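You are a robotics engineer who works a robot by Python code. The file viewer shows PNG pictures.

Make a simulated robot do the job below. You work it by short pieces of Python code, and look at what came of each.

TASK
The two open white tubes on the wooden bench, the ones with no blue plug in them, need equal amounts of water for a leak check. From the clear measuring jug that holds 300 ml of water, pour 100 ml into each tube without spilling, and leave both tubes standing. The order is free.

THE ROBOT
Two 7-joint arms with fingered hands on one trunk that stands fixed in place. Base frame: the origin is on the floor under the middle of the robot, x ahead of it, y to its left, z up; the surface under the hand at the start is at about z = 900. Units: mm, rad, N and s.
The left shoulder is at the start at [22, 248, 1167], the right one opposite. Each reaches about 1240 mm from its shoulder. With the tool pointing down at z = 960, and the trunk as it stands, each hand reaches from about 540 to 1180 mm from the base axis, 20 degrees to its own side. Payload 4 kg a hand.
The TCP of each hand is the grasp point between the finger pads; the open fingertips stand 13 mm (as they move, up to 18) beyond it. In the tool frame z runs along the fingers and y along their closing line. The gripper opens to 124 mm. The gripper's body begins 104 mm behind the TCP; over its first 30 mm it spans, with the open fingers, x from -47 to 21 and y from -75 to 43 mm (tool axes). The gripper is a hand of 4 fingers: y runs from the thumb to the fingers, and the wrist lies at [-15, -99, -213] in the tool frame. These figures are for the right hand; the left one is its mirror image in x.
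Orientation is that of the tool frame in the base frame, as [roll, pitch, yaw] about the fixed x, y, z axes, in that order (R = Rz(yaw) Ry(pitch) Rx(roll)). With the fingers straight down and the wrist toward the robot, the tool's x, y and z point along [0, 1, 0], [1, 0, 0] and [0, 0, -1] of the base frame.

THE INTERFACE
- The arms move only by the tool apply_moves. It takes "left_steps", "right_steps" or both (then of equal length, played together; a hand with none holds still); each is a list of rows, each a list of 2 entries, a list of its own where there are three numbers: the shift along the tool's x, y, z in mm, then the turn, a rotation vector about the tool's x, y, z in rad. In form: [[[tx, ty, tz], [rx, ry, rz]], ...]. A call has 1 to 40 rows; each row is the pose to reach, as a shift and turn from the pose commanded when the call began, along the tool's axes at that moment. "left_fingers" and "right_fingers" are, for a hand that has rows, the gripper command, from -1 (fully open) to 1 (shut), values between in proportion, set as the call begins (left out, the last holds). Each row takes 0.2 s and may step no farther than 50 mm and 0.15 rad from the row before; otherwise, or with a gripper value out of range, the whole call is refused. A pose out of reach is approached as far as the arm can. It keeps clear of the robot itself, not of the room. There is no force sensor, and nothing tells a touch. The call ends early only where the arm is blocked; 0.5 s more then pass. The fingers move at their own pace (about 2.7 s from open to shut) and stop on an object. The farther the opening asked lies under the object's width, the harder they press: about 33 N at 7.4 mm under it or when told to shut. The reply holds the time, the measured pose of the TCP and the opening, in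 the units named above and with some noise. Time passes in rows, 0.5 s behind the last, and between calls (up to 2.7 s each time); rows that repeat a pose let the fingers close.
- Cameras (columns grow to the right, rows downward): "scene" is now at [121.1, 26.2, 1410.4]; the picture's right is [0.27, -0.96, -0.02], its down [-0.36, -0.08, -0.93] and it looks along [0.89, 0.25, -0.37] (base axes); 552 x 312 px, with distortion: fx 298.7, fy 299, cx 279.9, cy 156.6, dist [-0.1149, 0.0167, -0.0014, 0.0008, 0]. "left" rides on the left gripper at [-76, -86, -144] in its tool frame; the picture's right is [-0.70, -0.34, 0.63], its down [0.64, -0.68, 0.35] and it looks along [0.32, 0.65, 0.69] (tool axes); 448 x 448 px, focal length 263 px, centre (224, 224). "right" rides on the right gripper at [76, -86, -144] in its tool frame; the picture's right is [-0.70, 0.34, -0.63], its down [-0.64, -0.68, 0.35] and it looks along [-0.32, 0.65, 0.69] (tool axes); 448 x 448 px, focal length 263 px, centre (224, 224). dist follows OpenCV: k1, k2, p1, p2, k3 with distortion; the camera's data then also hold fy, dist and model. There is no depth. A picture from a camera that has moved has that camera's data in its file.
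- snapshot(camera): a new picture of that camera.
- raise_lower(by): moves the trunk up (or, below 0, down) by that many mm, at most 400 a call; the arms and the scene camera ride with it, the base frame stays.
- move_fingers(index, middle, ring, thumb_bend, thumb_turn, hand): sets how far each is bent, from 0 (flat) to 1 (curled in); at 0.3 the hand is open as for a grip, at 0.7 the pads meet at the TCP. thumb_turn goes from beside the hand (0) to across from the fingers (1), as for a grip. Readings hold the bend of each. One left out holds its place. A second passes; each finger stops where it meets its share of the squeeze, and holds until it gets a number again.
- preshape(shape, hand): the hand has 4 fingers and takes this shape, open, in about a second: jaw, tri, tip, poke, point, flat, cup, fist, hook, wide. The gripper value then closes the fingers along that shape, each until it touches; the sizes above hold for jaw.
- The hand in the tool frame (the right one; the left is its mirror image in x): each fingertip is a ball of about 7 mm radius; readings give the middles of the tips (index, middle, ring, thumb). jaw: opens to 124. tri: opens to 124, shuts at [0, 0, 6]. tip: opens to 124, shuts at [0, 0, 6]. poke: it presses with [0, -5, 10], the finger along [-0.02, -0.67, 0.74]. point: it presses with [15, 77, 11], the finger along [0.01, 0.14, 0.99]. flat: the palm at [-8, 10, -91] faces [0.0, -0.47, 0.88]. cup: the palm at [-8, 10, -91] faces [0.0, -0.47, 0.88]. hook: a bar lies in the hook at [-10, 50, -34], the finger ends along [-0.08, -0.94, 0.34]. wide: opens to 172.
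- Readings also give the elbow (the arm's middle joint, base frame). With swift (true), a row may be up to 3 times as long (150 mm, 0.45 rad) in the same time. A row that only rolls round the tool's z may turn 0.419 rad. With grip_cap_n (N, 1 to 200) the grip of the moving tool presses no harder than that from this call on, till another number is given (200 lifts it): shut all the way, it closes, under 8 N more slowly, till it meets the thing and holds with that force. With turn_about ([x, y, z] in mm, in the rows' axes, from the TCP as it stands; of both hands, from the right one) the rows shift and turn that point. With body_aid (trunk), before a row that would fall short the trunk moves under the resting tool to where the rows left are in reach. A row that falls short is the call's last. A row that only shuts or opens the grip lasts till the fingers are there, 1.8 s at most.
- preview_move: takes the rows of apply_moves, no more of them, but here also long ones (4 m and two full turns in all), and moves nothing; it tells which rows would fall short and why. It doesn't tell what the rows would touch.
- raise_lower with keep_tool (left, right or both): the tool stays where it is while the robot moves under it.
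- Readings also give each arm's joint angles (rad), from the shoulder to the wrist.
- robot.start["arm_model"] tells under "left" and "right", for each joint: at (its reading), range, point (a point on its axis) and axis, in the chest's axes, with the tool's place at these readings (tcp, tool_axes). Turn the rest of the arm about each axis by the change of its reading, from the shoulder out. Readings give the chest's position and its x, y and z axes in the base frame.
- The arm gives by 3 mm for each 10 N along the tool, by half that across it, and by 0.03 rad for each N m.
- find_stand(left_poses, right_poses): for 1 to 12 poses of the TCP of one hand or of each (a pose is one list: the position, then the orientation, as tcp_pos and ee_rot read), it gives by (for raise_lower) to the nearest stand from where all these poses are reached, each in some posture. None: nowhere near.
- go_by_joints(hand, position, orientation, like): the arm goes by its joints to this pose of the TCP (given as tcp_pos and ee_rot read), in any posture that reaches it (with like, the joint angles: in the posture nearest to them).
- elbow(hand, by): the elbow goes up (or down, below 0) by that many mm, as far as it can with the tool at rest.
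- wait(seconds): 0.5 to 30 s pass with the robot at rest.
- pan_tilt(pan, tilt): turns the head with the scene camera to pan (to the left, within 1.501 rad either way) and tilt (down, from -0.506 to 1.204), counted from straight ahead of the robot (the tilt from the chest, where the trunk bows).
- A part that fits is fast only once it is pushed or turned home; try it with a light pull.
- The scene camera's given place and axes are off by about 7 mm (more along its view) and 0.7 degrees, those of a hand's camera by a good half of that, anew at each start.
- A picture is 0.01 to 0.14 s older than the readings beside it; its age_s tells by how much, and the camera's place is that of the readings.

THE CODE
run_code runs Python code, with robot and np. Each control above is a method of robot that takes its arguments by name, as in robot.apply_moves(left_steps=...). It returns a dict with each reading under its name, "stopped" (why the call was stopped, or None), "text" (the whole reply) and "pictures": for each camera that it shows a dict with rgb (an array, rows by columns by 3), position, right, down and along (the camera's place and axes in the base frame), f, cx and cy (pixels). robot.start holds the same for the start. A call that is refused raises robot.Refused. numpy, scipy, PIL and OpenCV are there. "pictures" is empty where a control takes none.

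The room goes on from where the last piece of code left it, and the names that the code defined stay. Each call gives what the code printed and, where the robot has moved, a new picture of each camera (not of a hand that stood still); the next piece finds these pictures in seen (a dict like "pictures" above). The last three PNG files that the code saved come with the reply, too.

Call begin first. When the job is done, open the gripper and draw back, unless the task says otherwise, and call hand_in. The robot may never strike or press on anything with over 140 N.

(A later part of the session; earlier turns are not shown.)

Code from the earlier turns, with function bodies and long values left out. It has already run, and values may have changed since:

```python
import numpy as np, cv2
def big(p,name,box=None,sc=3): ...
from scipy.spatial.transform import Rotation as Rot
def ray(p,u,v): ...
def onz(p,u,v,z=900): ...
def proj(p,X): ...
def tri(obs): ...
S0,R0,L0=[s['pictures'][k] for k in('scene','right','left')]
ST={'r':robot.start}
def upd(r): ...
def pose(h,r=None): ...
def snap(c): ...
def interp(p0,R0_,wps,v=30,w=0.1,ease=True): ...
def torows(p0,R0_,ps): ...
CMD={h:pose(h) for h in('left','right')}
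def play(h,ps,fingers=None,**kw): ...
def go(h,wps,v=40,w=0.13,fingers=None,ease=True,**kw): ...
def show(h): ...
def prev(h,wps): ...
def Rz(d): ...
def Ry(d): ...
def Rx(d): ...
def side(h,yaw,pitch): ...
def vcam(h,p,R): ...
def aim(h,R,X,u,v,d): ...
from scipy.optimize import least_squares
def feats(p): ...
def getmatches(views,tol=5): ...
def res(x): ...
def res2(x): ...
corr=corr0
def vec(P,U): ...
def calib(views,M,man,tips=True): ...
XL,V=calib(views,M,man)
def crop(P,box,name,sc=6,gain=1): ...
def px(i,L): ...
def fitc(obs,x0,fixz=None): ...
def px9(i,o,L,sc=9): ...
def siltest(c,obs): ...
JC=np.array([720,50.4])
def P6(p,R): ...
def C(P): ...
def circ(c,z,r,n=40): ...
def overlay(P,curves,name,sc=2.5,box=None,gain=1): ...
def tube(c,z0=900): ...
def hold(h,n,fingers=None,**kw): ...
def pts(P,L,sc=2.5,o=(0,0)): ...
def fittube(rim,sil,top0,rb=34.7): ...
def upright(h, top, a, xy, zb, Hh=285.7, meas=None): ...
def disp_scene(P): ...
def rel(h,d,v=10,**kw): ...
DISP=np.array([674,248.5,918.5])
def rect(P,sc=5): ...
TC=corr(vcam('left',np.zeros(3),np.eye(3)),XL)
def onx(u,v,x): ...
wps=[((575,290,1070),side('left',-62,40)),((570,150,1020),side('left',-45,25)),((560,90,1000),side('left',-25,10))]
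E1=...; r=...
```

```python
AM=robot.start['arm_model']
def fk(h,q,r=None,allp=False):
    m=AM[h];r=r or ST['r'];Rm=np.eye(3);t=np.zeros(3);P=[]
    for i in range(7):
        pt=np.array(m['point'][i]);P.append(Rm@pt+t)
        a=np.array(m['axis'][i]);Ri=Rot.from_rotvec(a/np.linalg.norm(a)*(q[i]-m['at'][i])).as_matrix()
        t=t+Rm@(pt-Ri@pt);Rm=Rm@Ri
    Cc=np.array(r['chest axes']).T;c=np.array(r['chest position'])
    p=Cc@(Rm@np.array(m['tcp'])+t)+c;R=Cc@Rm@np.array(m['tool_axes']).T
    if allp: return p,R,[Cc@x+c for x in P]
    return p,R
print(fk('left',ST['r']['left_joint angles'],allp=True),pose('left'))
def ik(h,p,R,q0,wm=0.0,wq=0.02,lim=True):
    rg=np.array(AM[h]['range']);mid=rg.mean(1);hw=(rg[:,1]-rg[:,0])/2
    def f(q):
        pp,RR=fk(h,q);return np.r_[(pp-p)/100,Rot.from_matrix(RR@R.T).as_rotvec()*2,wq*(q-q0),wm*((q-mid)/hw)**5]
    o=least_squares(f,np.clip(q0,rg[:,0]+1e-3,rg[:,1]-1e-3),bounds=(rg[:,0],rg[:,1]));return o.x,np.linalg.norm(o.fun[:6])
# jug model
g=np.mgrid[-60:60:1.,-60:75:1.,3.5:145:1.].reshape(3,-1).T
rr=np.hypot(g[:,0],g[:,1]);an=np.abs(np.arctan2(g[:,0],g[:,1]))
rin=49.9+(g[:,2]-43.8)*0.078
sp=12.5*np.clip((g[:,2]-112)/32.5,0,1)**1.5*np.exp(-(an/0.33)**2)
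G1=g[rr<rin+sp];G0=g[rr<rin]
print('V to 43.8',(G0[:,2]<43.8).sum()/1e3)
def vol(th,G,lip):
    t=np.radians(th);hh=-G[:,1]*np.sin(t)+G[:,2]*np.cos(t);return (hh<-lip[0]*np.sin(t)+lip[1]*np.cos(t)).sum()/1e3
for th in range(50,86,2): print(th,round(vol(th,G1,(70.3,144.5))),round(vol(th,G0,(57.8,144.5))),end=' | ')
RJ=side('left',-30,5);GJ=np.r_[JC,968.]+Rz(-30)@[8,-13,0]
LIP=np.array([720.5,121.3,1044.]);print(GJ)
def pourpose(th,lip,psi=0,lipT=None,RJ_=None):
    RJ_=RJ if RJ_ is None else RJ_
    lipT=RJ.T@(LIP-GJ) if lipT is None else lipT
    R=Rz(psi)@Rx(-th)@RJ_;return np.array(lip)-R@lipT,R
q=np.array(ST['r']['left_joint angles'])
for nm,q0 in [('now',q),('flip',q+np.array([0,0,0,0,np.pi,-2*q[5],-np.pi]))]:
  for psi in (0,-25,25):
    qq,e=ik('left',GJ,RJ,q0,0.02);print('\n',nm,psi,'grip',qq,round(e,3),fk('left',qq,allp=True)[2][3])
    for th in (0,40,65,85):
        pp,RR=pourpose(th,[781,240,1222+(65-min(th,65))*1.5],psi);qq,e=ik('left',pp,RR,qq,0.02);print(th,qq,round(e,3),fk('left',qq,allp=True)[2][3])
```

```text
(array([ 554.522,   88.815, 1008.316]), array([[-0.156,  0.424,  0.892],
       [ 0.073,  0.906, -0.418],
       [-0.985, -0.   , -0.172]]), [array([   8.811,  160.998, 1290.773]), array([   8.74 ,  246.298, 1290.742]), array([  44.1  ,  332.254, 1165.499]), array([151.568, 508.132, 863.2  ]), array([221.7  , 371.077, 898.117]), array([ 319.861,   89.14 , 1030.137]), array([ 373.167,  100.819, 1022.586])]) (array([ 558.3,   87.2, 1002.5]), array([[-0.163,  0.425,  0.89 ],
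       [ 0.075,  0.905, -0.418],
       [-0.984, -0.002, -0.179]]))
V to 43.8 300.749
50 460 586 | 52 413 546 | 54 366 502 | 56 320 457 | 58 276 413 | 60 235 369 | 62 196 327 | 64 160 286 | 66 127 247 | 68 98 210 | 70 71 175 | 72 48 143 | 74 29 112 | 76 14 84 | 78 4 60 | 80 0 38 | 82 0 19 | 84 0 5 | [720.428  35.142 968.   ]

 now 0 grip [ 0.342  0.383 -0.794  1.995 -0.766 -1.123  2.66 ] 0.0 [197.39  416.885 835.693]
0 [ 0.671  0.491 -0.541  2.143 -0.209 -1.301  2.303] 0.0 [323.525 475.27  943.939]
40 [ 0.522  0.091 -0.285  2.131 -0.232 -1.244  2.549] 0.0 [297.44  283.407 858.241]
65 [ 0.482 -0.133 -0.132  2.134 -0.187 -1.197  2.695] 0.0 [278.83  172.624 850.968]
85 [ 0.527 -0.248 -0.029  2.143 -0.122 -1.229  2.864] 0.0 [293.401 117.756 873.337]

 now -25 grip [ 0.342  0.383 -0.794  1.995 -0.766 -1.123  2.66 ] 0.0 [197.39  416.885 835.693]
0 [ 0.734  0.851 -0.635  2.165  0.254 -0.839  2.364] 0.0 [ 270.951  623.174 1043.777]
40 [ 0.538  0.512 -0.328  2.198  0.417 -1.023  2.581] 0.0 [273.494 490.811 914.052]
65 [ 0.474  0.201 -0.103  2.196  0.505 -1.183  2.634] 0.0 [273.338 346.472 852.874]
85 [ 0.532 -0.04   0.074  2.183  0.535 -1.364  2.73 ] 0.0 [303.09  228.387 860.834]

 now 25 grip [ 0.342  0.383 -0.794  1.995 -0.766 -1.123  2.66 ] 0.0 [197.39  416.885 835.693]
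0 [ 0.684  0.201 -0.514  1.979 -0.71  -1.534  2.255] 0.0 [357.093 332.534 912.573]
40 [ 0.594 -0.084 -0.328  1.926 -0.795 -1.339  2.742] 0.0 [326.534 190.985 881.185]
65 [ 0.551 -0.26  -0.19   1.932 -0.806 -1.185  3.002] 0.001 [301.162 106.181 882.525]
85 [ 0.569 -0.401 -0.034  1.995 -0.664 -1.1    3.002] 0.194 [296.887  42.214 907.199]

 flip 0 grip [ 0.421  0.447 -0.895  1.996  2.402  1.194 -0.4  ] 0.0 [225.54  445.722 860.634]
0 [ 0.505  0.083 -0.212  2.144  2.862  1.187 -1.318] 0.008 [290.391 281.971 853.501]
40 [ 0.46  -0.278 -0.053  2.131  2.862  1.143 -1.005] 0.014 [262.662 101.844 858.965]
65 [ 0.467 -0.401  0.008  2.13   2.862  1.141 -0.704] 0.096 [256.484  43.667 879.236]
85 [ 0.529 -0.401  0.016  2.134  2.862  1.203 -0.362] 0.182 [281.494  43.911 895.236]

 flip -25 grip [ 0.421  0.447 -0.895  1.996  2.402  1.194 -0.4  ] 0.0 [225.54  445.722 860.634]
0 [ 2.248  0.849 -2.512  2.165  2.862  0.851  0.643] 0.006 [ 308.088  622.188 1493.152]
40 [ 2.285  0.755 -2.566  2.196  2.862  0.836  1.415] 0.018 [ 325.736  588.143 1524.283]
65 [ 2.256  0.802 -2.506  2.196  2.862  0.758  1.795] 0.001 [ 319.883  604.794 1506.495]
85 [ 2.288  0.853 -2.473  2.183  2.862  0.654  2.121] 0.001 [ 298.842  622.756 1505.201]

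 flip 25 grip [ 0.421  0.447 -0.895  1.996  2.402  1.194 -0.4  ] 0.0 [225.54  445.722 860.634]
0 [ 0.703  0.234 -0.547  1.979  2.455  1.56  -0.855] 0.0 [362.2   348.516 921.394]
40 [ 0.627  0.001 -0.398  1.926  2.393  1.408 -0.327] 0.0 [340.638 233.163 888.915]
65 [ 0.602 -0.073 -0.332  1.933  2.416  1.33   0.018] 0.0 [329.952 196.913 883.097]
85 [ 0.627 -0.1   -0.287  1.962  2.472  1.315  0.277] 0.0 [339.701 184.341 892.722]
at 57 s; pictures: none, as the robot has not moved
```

```python
TS=np.array([781.5,248.5]);ZT=1204.3
for psi in (0,-15,-30):
    d=Rz(psi)@[0,1,0]
    wps=[(GJ-RJ[:,2]*110,RJ),(GJ,RJ),(GJ+[-10,10,260],RJ)]
    for th,back,up in [(0,70,90),(30,45,60),(50,15,25),(60,8,18),(70,8,18),(80,8,18)]:
        wps.append(pourpose(th,np.r_[TS,ZT+up]-d*back,psi))
    print('psi',psi);r=prev('left',wps)
    pp,RR=wps[-3];c=vcam('left',pp,RR);print(pp,'wrist',pp+RR@[15,-99,-213],'cam',c['position'],'disp px',proj(c,DISP),'mouth',proj(c,np.r_[TS,ZT]),np.linalg.norm(c['position']-DISP))
```

```text
psi 0
every row is in reach
left fingertips at the last pose, as now bent (base frame): [[818.0, 173.0, 1212.0], [816.0, 156.0, 1209.0], [811.0, 141.0, 1202.0], [721.0, 138.0, 1366.0]]
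[ 781.428  131.603 1258.915] wrist [ 547.035  145.245 1242.529] cam [ 620.565  205.27  1308.269] disp px [[-200.266   -3.149]] mouth [[207.587  93.373]] 395.7831579900754
psi -15
every row is in reach
left fingertips at the last pose, as now bent (base frame): [[797.0, 166.0, 1212.0], [792.0, 150.0, 1209.0], [783.0, 136.0, 1202.0], [695.0, 157.0, 1367.0]]
[ 751.175  135.605 1258.915] wrist [ 528.299  209.447 1242.529] cam [ 614.86   248.396 1308.269] disp px [[-187.375   41.739]] mouth [[207.587  93.373]] 394.2305482416831
psi -30
every row is in reach
left fingertips at the last pose, as now bent (base frame): [[776.0, 164.0, 1212.0], [766.0, 151.0, 1209.0], [754.0, 140.0, 1202.0], [675.0, 183.0, 1366.0]]
[ 722.989  147.3   1258.915] wrist [ 526.819  276.311 1242.529] cam [ 620.511  291.529 1308.269] disp px [[-160.202   83.606]] mouth [[207.587  93.373]] 395.76853025266263
at 57 s; pictures: scene
```

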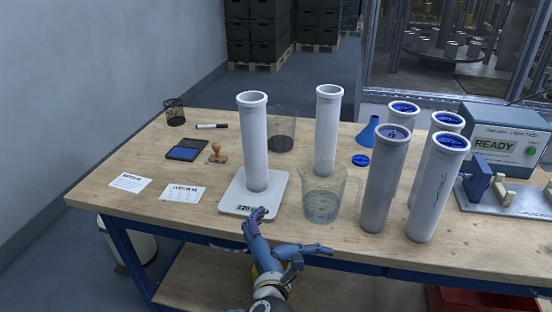

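```python
def jugcurves(Rj=np.eye(3),tj=np.r_[JC,900.]):
    cs=[circ([0,0],144.5,58.3,60),circ([0,0],2,49.5),np.array([[0,70.9,144]]),np.array([[0,-95,z] for z in np.linspace(29,120,10)]+[[0,y,132] for y in np.linspace(-57,-85,5)])]
    return [c@Rj.T+tj for c in cs]
go('left',[(GJ-RJ[:,2]*100,RJ)],v=25)
E2=snap('left');overlay(E2,jugcurves(),'a.png',gain=1.5)
Sx=snap('scene');big(Sx,'b.png',(220,130,420,300),6)
```

```text
left t 58.7 p [634.1  83.4 977.9] err [-0.055 -1.551  1.184] rot err [0.003 0.001 0.001] w 171.7 q [0.293, 0.578, -0.874, 2.222, -0.764, -1.255, 2.73] elb [160.7, 509.5, 863.7]
at 59 s; pictures: scene, left, a.png, b.png
```

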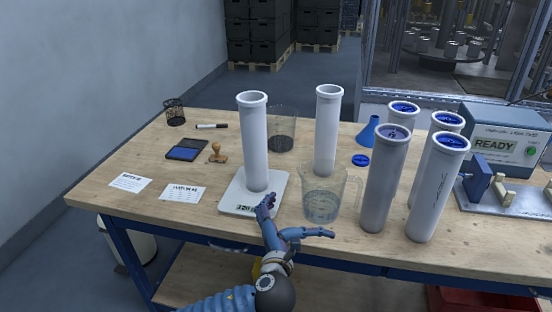

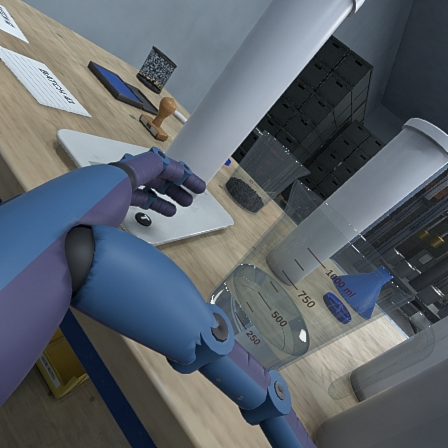

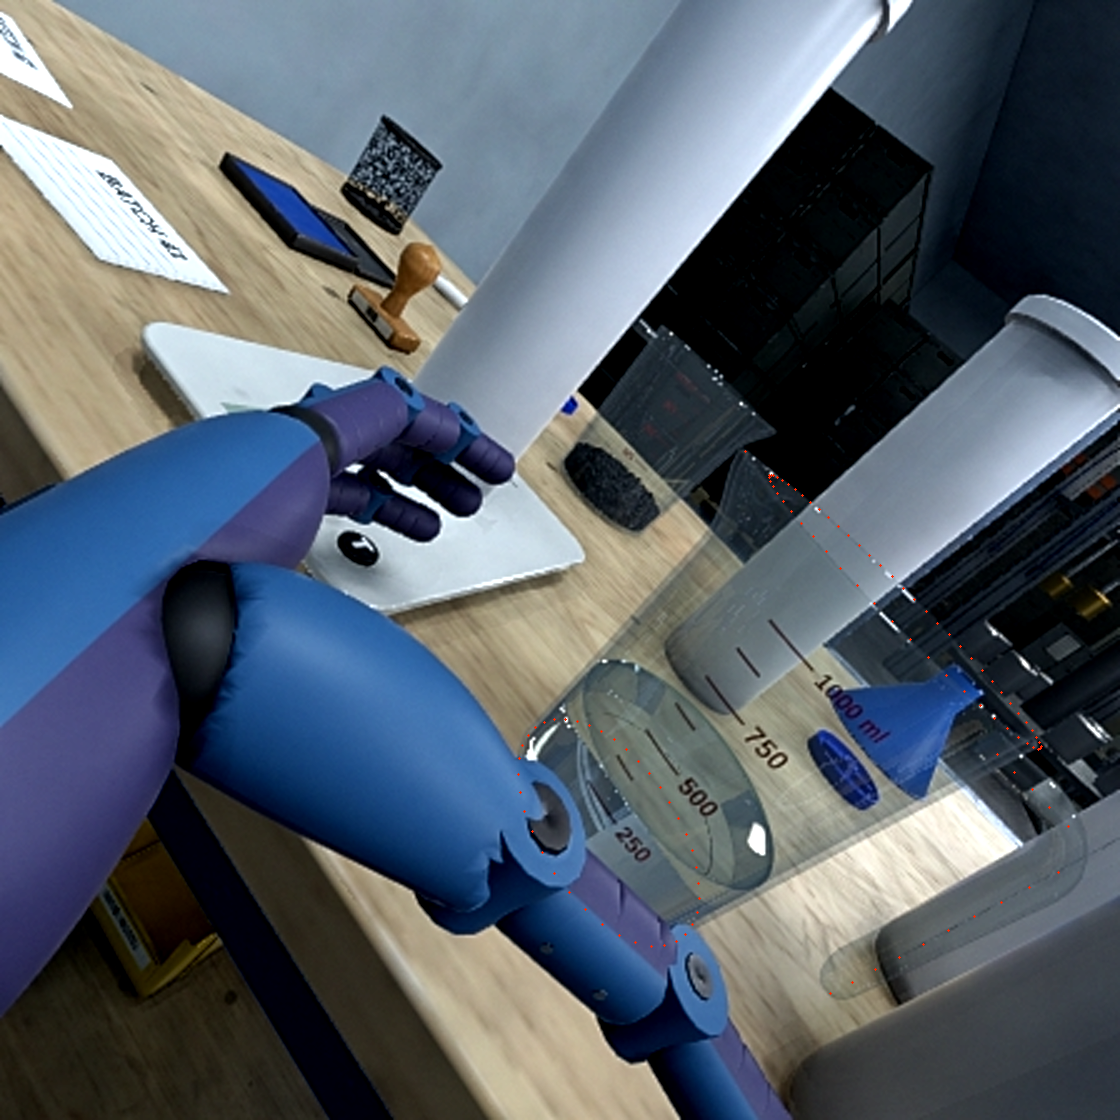

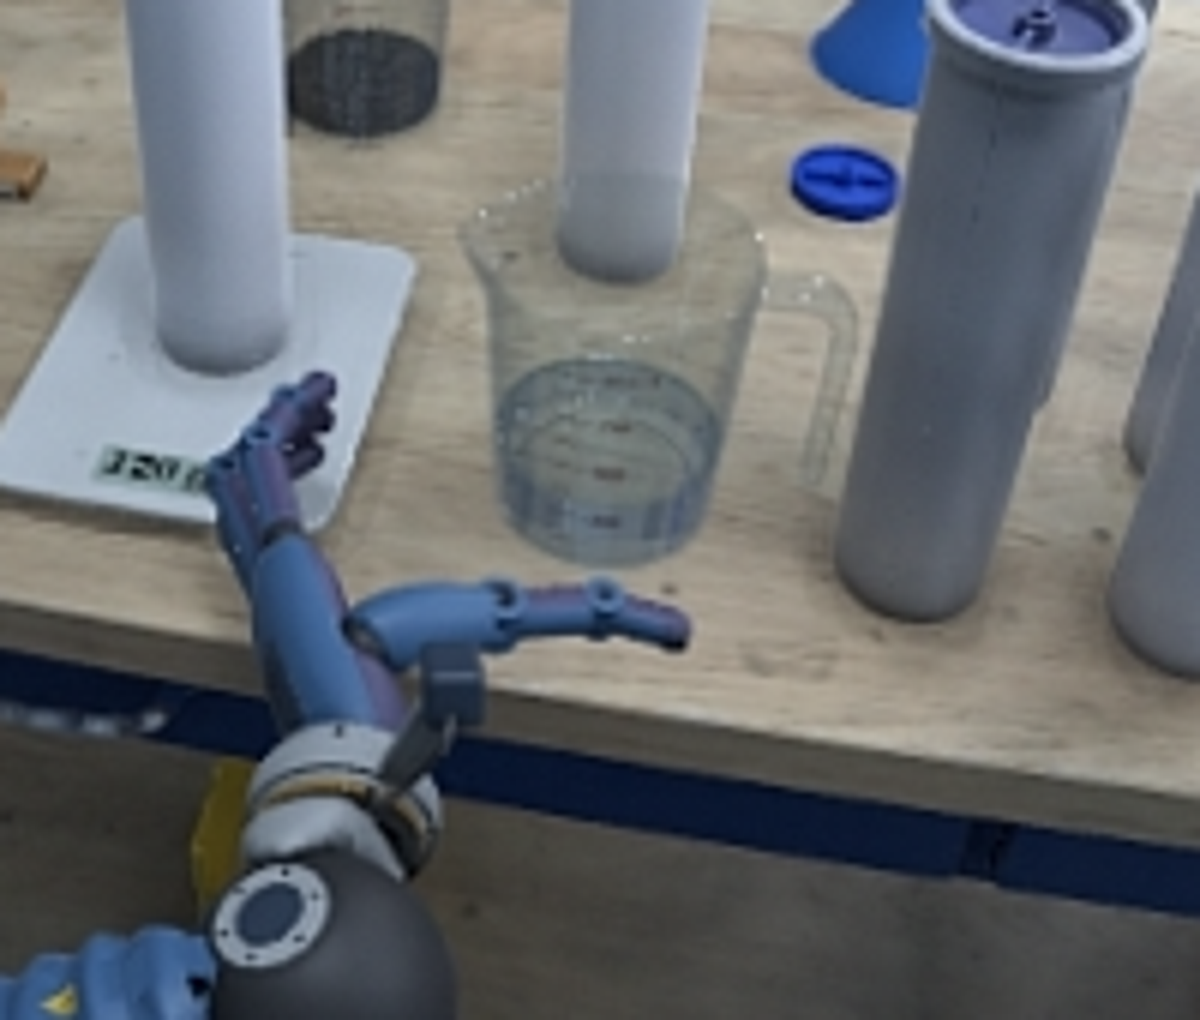

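```python
go('left',[(GJ-RJ[:,2]*20,RJ)],v=20)
go('left',[(GJ,RJ)],v=6)
E3=snap('left');overlay(E3,jugcurves(),'a.png',gain=1.5)
Sx=snap('scene');big(Sx,'b.png',(220,130,420,300),6)
```

```text
left t 60.6 p [702.4  43.8 971.4] err [-0.774 -1.304  1.657] rot err [0.003 0.001 0.001] w 171.7 q [0.387, 0.468, -0.881, 2.058, -0.745, -1.211, 2.721] elb [211.1, 459.5, 858.1]
left t 62.1 p [719.6  34.6 969. ] err [-0.828 -0.542  1.   ] rot err [0.001 0.003 0.003] w 171.7 q [0.405, 0.438, -0.878, 2.016, -0.745, -1.196, 2.717] elb [219.7, 441.4, 854.3]
at 62 s; pictures: scene, left, a.png, b.png
```

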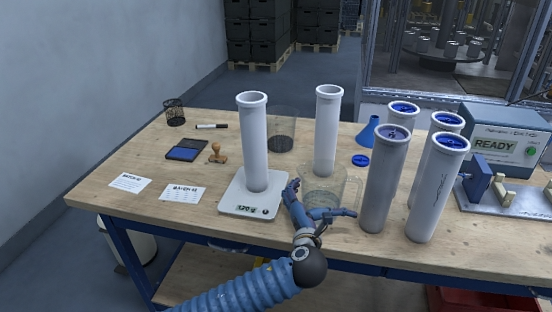

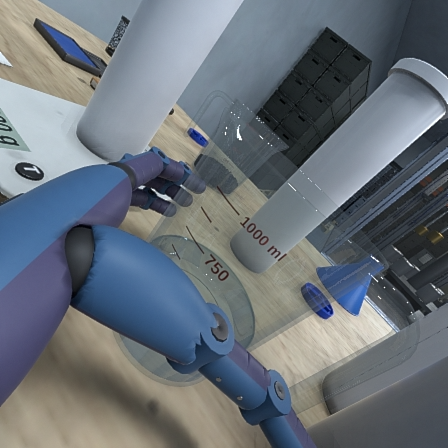

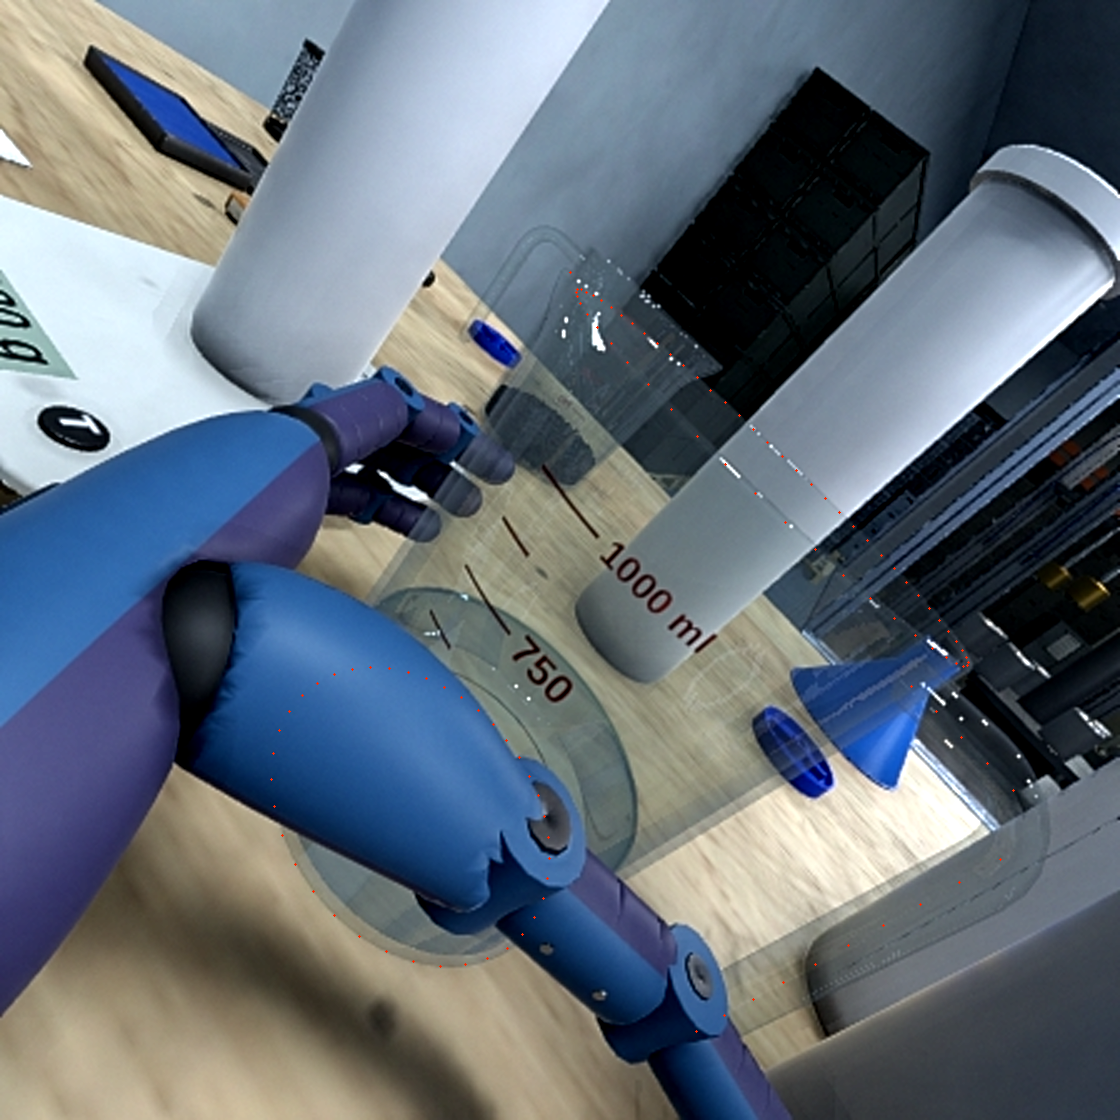

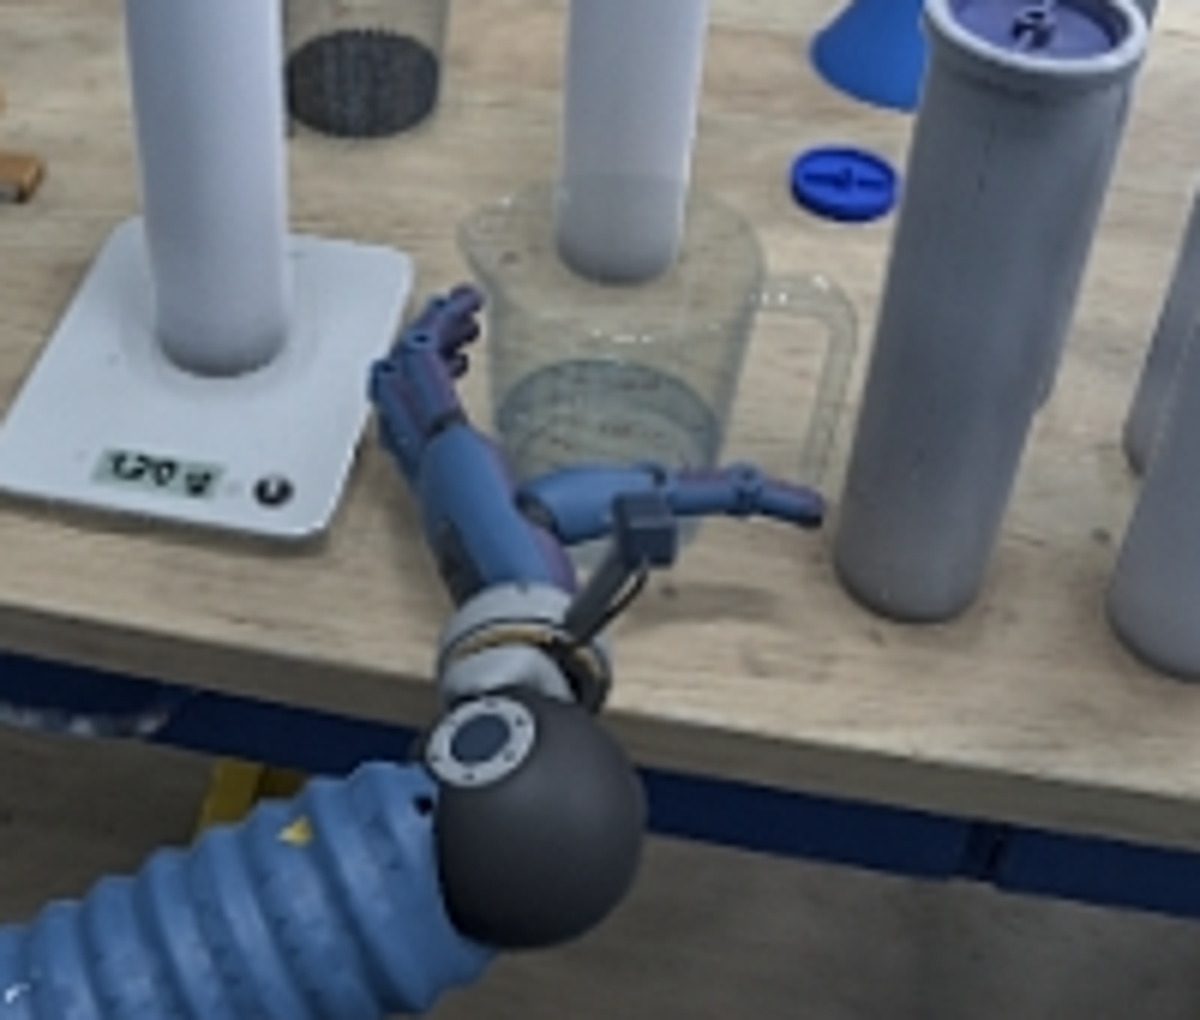

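```python
hold('left',3,-0.58)
E4=snap('left');overlay(E4,jugcurves(),'a.png',gain=1.3,sc=2)
hold('left',3,-0.46)
E5=snap('left');overlay(E5,jugcurves(),'b.png',gain=1.3,sc=2)
Sx=snap('scene');big(Sx,'c.png',(260,150,380,260),8)
```

```text
w 135.5 bend [0.27, 0.27, 0.27, 0.38, 0.97] tips [[-8.4, 75.0, 2.2], [8.7, 74.5, 1.8], [26.1, 75.7, -3.4], [0.2, -73.2, -2.2]] t 64.7
w 126.6 bend [0.29, 0.3, 0.3, 0.12, 0.98] tips [[-8.5, 69.9, 4.0], [9.5, 69.5, 3.7], [25.1, 69.1, -0.1], [0.7, -69.8, 1.2]] t 65.9
at 66 s; pictures: scene, left, a.png, b.png, c.png
```

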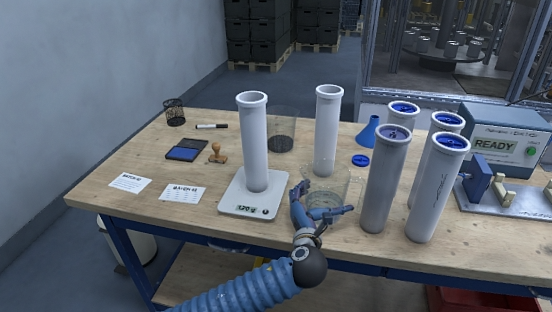

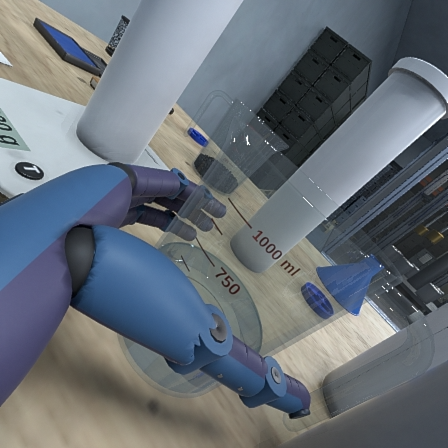

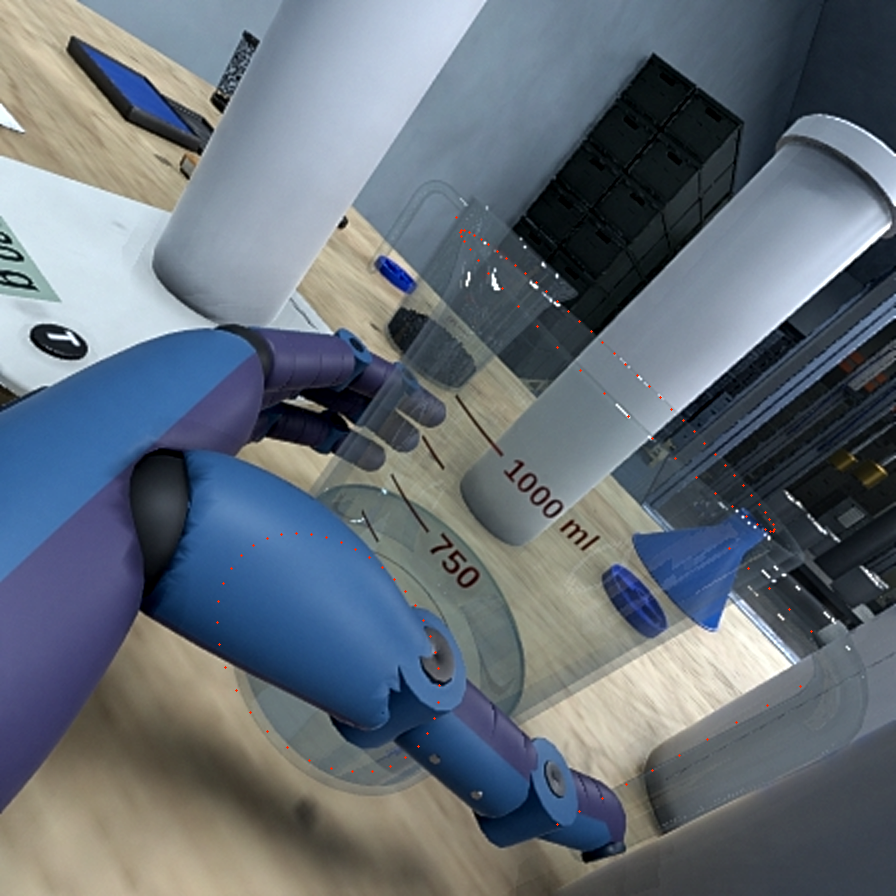

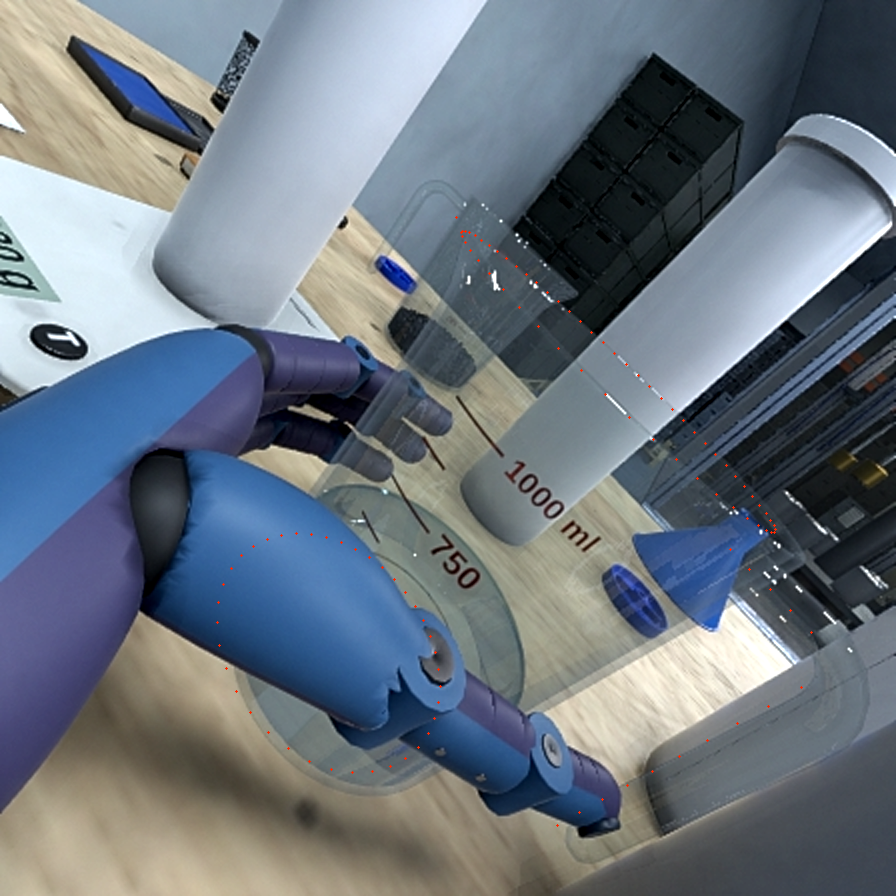

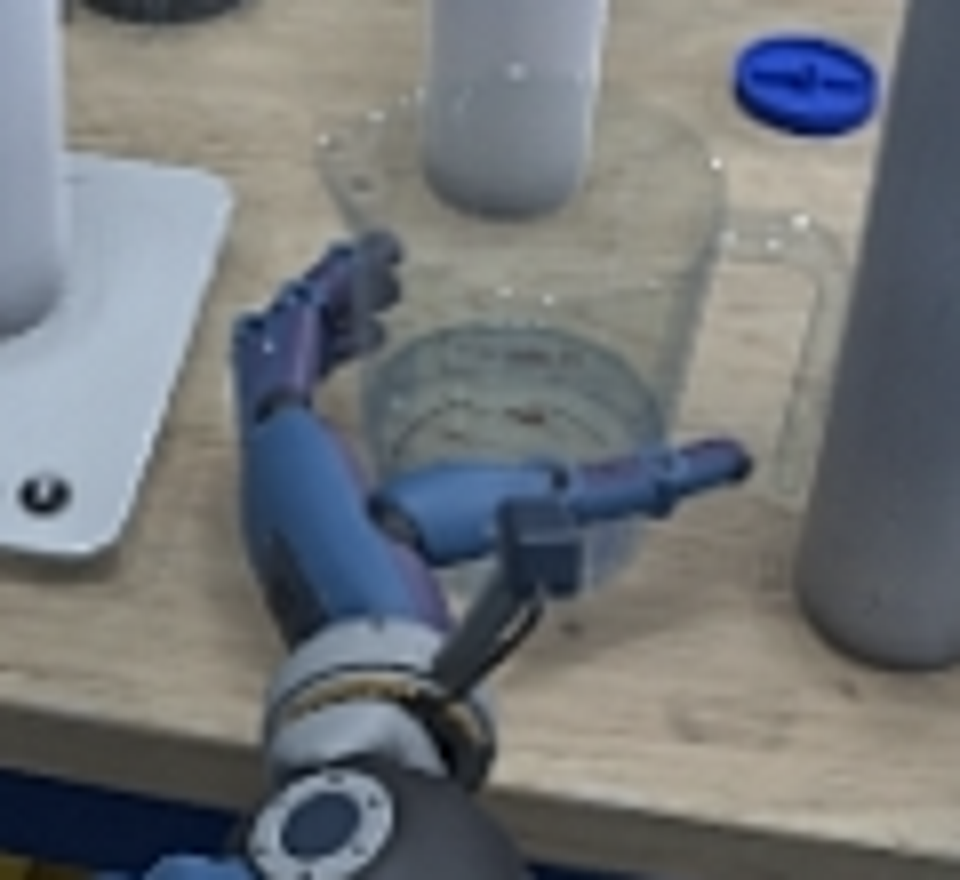

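```python
hold('left',8,1,grip_cap_n=33)
hold('left',4)
E6=snap('left');overlay(E6,jugcurves(),'a.png',gain=1.3,sc=2.5)
Sx=snap('scene');big(Sx,'c.png',(260,150,380,260),8);show('left')
```

```text
w 117.3 bend [0.3, 0.31, 0.31, 0.28, 0.99] tips [[-7.5, 70.9, 2.4], [9.4, 68.5, 3.7], [26.6, 67.3, -0.3], [0.3, -49.3, 6.2]] t 69.1
w 117.3 bend [0.3, 0.31, 0.31, 0.28, 0.99] tips [[-6.6, 70.2, 3.0], [9.4, 68.5, 3.7], [26.6, 67.3, -0.3], [0.3, -49.3, 6.2]] t 70.2
left t 70.2 p [719.5  34.3 968.6] err [-0.928 -0.842  0.6  ] rot err [0.003 0.001 0.002] w 117.3 q [0.405, 0.438, -0.88, 2.014, -0.749, -1.194, 2.717] elb [219.7, 441.4, 854.3]
at 70 s; pictures: scene, left, a.png, c.png
```

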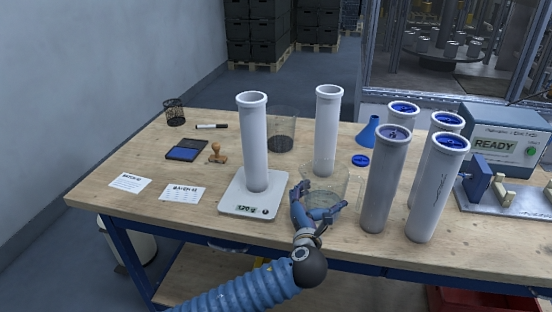

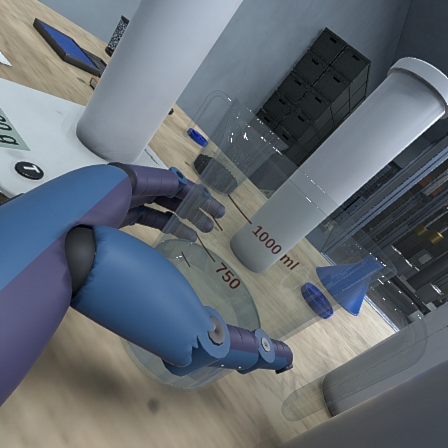

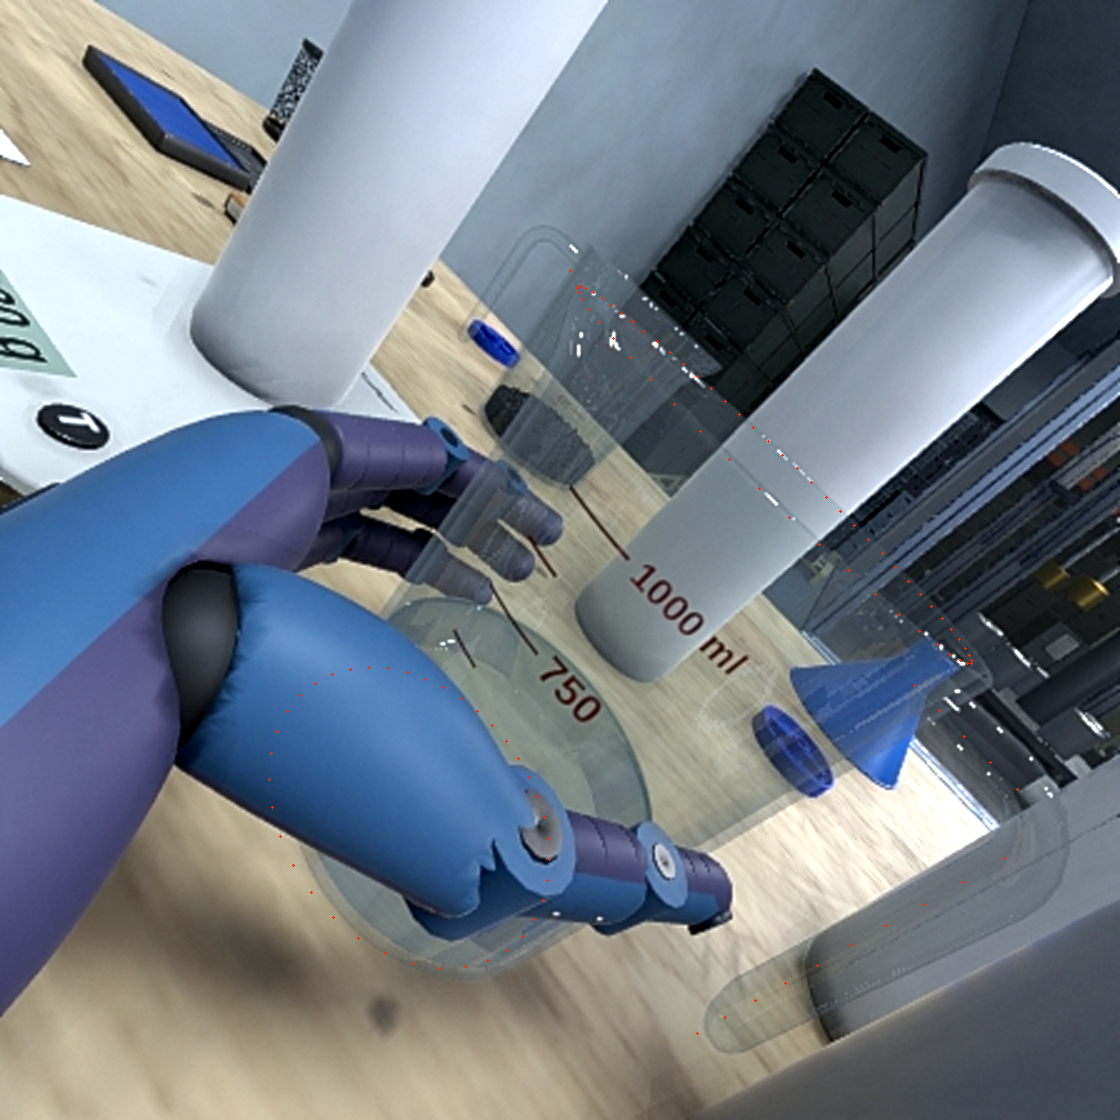

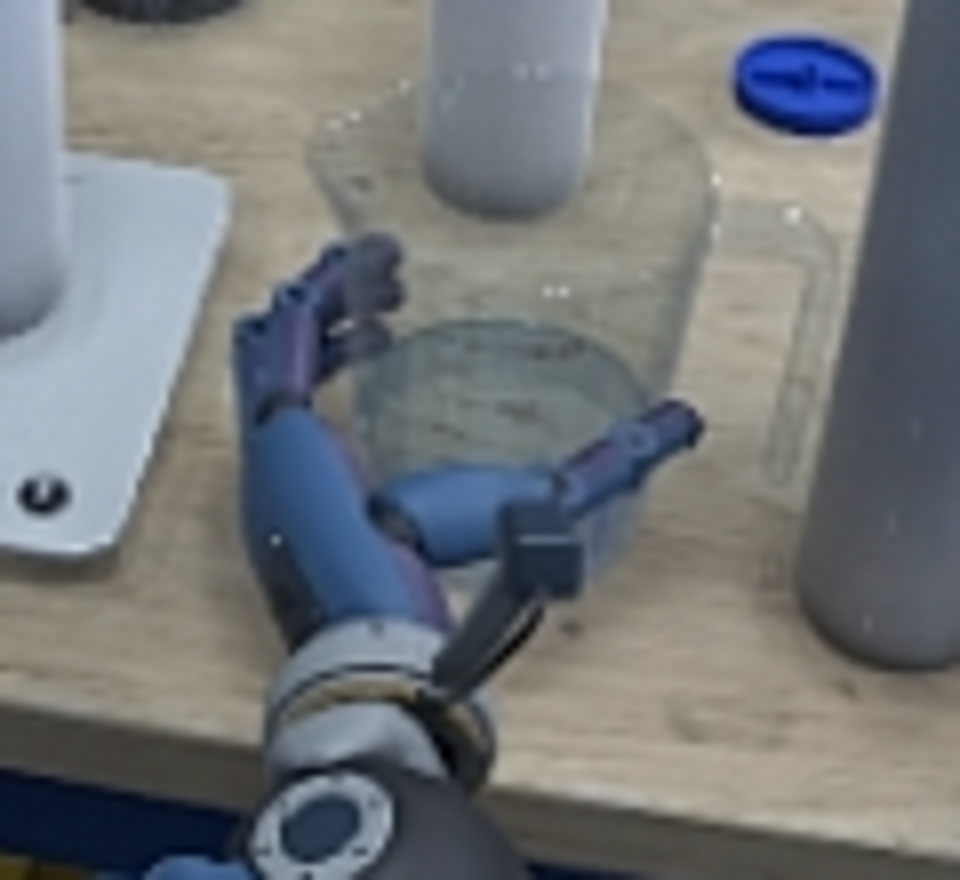

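```python
rel('left',[0,6,25],6);hold('left',3)
E7=snap('left');crop(E7,(110,80,448,448),'a.png',3,1.6)
upd(robot.wait(seconds=3))
E8=snap('left');crop(E8,(110,80,448,448),'b.png',3,1.6);show('left')
```

```text
w 117.5 bend [0.29, 0.3, 0.31, 0.28, 1.0] tips [[-8.6, 70.9, 2.9], [9.9, 69.4, 6.0], [26.6, 67.3, -0.3], [2.6, -47.9, 5.8]] t 72.5
left t 75.5 p [719.6  39.4 993.8] err [-0.828 -1.742  0.8  ] rot err [0.004 0.002 0.002] w 117.1 q [0.426, 0.445, -0.864, 2.053, -0.703, -1.22, 2.677] elb [232.6, 448.3, 860.2]
at 76 s; pictures: scene, left, a.png, b.png
```

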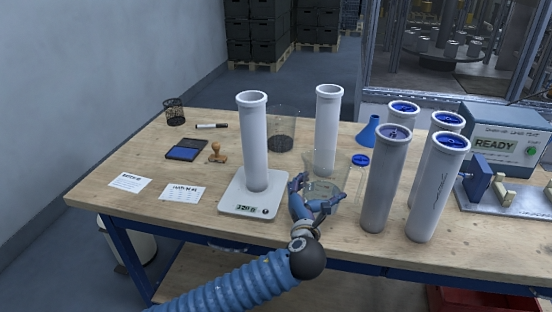

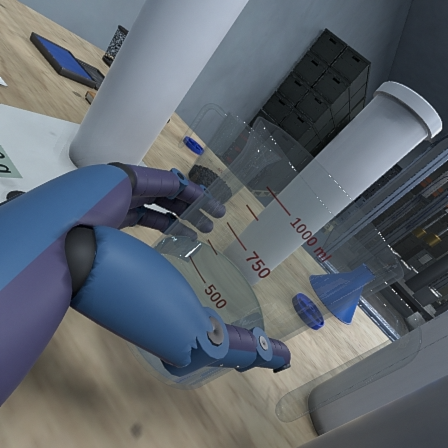

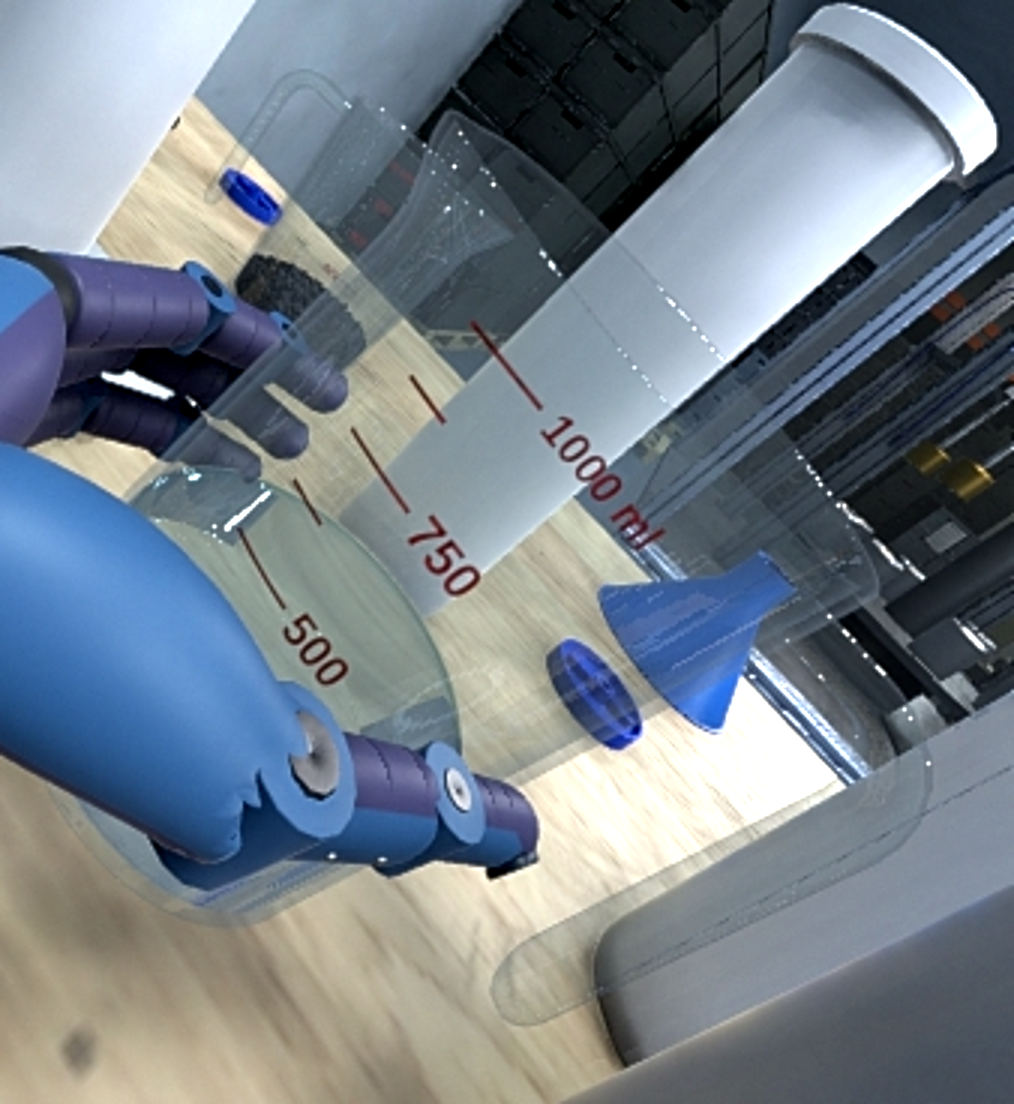

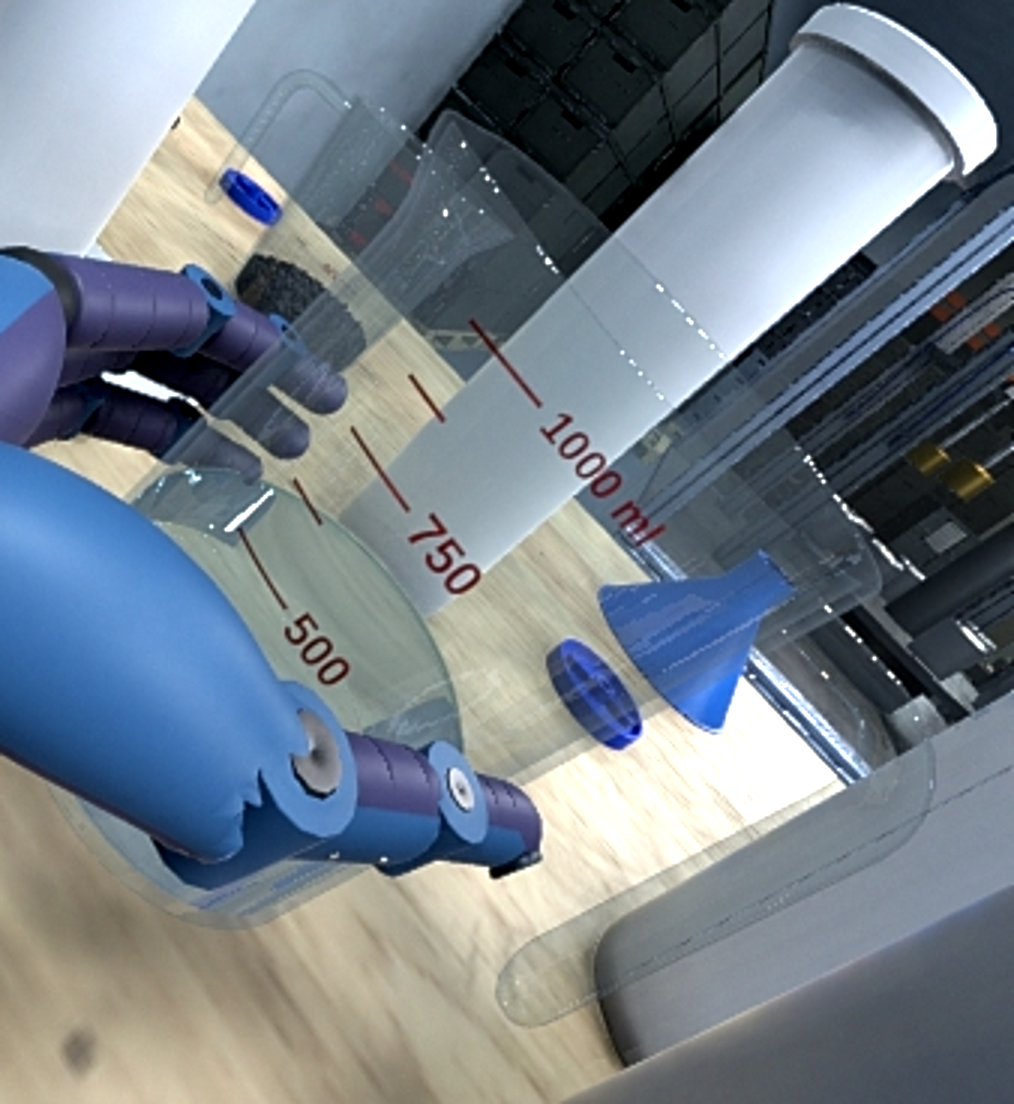

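```python
def rout(z): return 51.6+(z-43.8)*0.076
def oncone(P,u,v,c=np.r_[JC,900.]):
    o,d=ray(C(P),u,v);o=o-c
    ts=np.linspace(50,500,4501);X=o+ts[:,None]*d;k=np.argmax(np.hypot(X[:,0],X[:,1])<rout(X[:,2]));return X[k]
m2=[(770,621),(813,670),(738,648),(759,675),(707,676),(744,724),(677,703),(695,731),(646,730),(678,775),(617,755),(633,781)]
m3=[(546,466),(597,537),(504,518),(527,556),(467,566),(508,633),(431,610),(449,648)]
K2=np.array([oncone(E2,a/2.5,b/2.5) for a,b in m2]);K3=np.array([oncone(E3,a/2.5,b/2.5) for a,b in m3]);print(np.c_[K2[:8],K3],K2[8:])
print(tri([(C(E2),746/2.5,452/2.5),(C(E3),572/2.5,272/2.5)]+px(2,[(350,943)])+px(3,[(78,510)])+px(4,[(222,215)])))
MK=np.vstack([K3,K2[8:]+(K3-K2[:8]).mean(0)])
SP=np.array([0.5,70.9,144.]);HE=np.array([-1,-95,33.])
print(proj(C(E2),np.array([SP,HE])+np.r_[JC,900])*2.5,proj(C(E3),np.array([SP,HE])+np.r_[JC,900])*2.5)
TJ0=(RJ.T,RJ.T@(np.r_[JC,900]-GJ))   # jug frame in the tool frame
def fitjug(pairs,sil=(),rim=(),T0=None):
    T0=T0 or TJ0
    X=np.array([p[0] for p in pairs]);U=np.array([p[1] for p in pairs],float);W=np.array([p[2] for p in pairs])
    def T(x): return Rot.from_rotvec(x[3:]).as_matrix()@T0[0],Rot.from_rotvec(x[3:]).as_matrix()@T0[1]+x[:3]
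    zs=np.linspace(0,144,145)
    def f(x):
        R,t=T(x);r=list(((proj(TC,X@R.T+t)-U)*W[:,None]).ravel())
        for u in sil:
            o,d=ray(TC,*u);o=R.T@(o-t);d=R.T@d;s=np.linspace(60,330,541);Y=o+s[:,None]*d
            r.append((np.hypot(Y[:,0],Y[:,1])-rout(Y[:,2])).min()*1.0)
        return np.r_[r,x[:3]/30,x[3:]/0.5]
    o=least_squares(f,np.zeros(6),x_scale=[1,1,1,.01,.01,.01]);R,t=T(o.x)
    print('shift',o.x[:3],'rot(tool,deg)',np.degrees(o.x[3:]),'rms',np.sqrt(np.mean(o.fun**2)).round(2),'lipT',R@SP+t,'axisT',R[:,2]);return R,t
f3=lambda L:[(110+a/3,80+b/3) for a,b in L]
f25=lambda L:[(a/2.5,b/2.5) for a,b in L]
u8=f3([(472,320),(541,406),(410,375),(445,421),(352,427),(409,512),(296,480),(320,523),(241,529),(286,608)])
TJ=fitjug([(MK[i],u8[i],1) for i in range(10)]+[(SP,f3([(446,112)])[0],.5),(HE,f3([(518,1000)])[0],.2)],f3([(200,415),(310,310),(520,778),(700,690),(300,900)]))
u6=f25([(570,487),(628,559),(530,537),(556,576),(493,585),(536,654),(456,631),(475,668)])
TJ6=fitjug([(MK[i],u6[i],1) for i in range(8)]+[(HE,f25([(722,1035)])[0],.2)],f25([(420,557),(500,445),(680,857),(800,795)]))
def jugworld(TJ,pr=None):
    p,R=pr or pose('left');return R@TJ[0],R@TJ[1]+p
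Rj,tj=jugworld(TJ);print(Rj,tj)
overlay(E8,jugcurves(Rj,tj),'a.png',gain=1.4);big(snap('scene'),'b.png',(260,130,380,250),8)
```

```text
[[-52.755  22.514 120.205 -53.711  20.57  121.703]
 [-57.126   5.508 120.564 -57.263   3.885 121.096]
 [-51.754  22.464 107.528 -52.587  20.608 108.255]
 [-54.848  13.143 107.618 -55.287  11.388 107.984]
 [-50.815  22.004  94.131 -51.576  20.314  94.925]
 [-55.185   5.207  94.379 -55.319   4.018  94.682]
 [-49.926  21.558  80.431 -50.434  20.412  81.052]
 [-53.001  12.009  80.182 -53.247  11.161  80.724]] [[-48.751  21.273  65.506]
 [-53.046   5.028  66.096]
 [-47.645  21.055  50.742]
 [-50.721  11.764  50.977]]
(array([ 720.463,  121.321, 1044.087]), [0.2, 0.3, 0.8, 1.0, 0.9])
[[745.943 451.569]
 [839.375 991.053]] [[ 571.335  273.267]
 [ 706.232 1028.242]]
shift [-1.824 -0.478 11.55 ] rot(tool,deg) [-2.092  9.744 -0.928] rms 0.51 lipT [-80.153  73.767 -27.84 ] axisT [-0.996  0.016  0.082]
shift [ 0.953 -0.751  7.477] rot(tool,deg) [-1.379 -0.379 -0.868] rms 0.45 lipT [-69.544  73.762 -44.266] axisT [-0.995  0.013 -0.094]
[[ 0.987 -0.033  0.156]
 [ 0.045  0.996 -0.074]
 [-0.153  0.08   0.985]] [717.905  53.364 928.879]
at 76 s; pictures: a.png, b.png
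```

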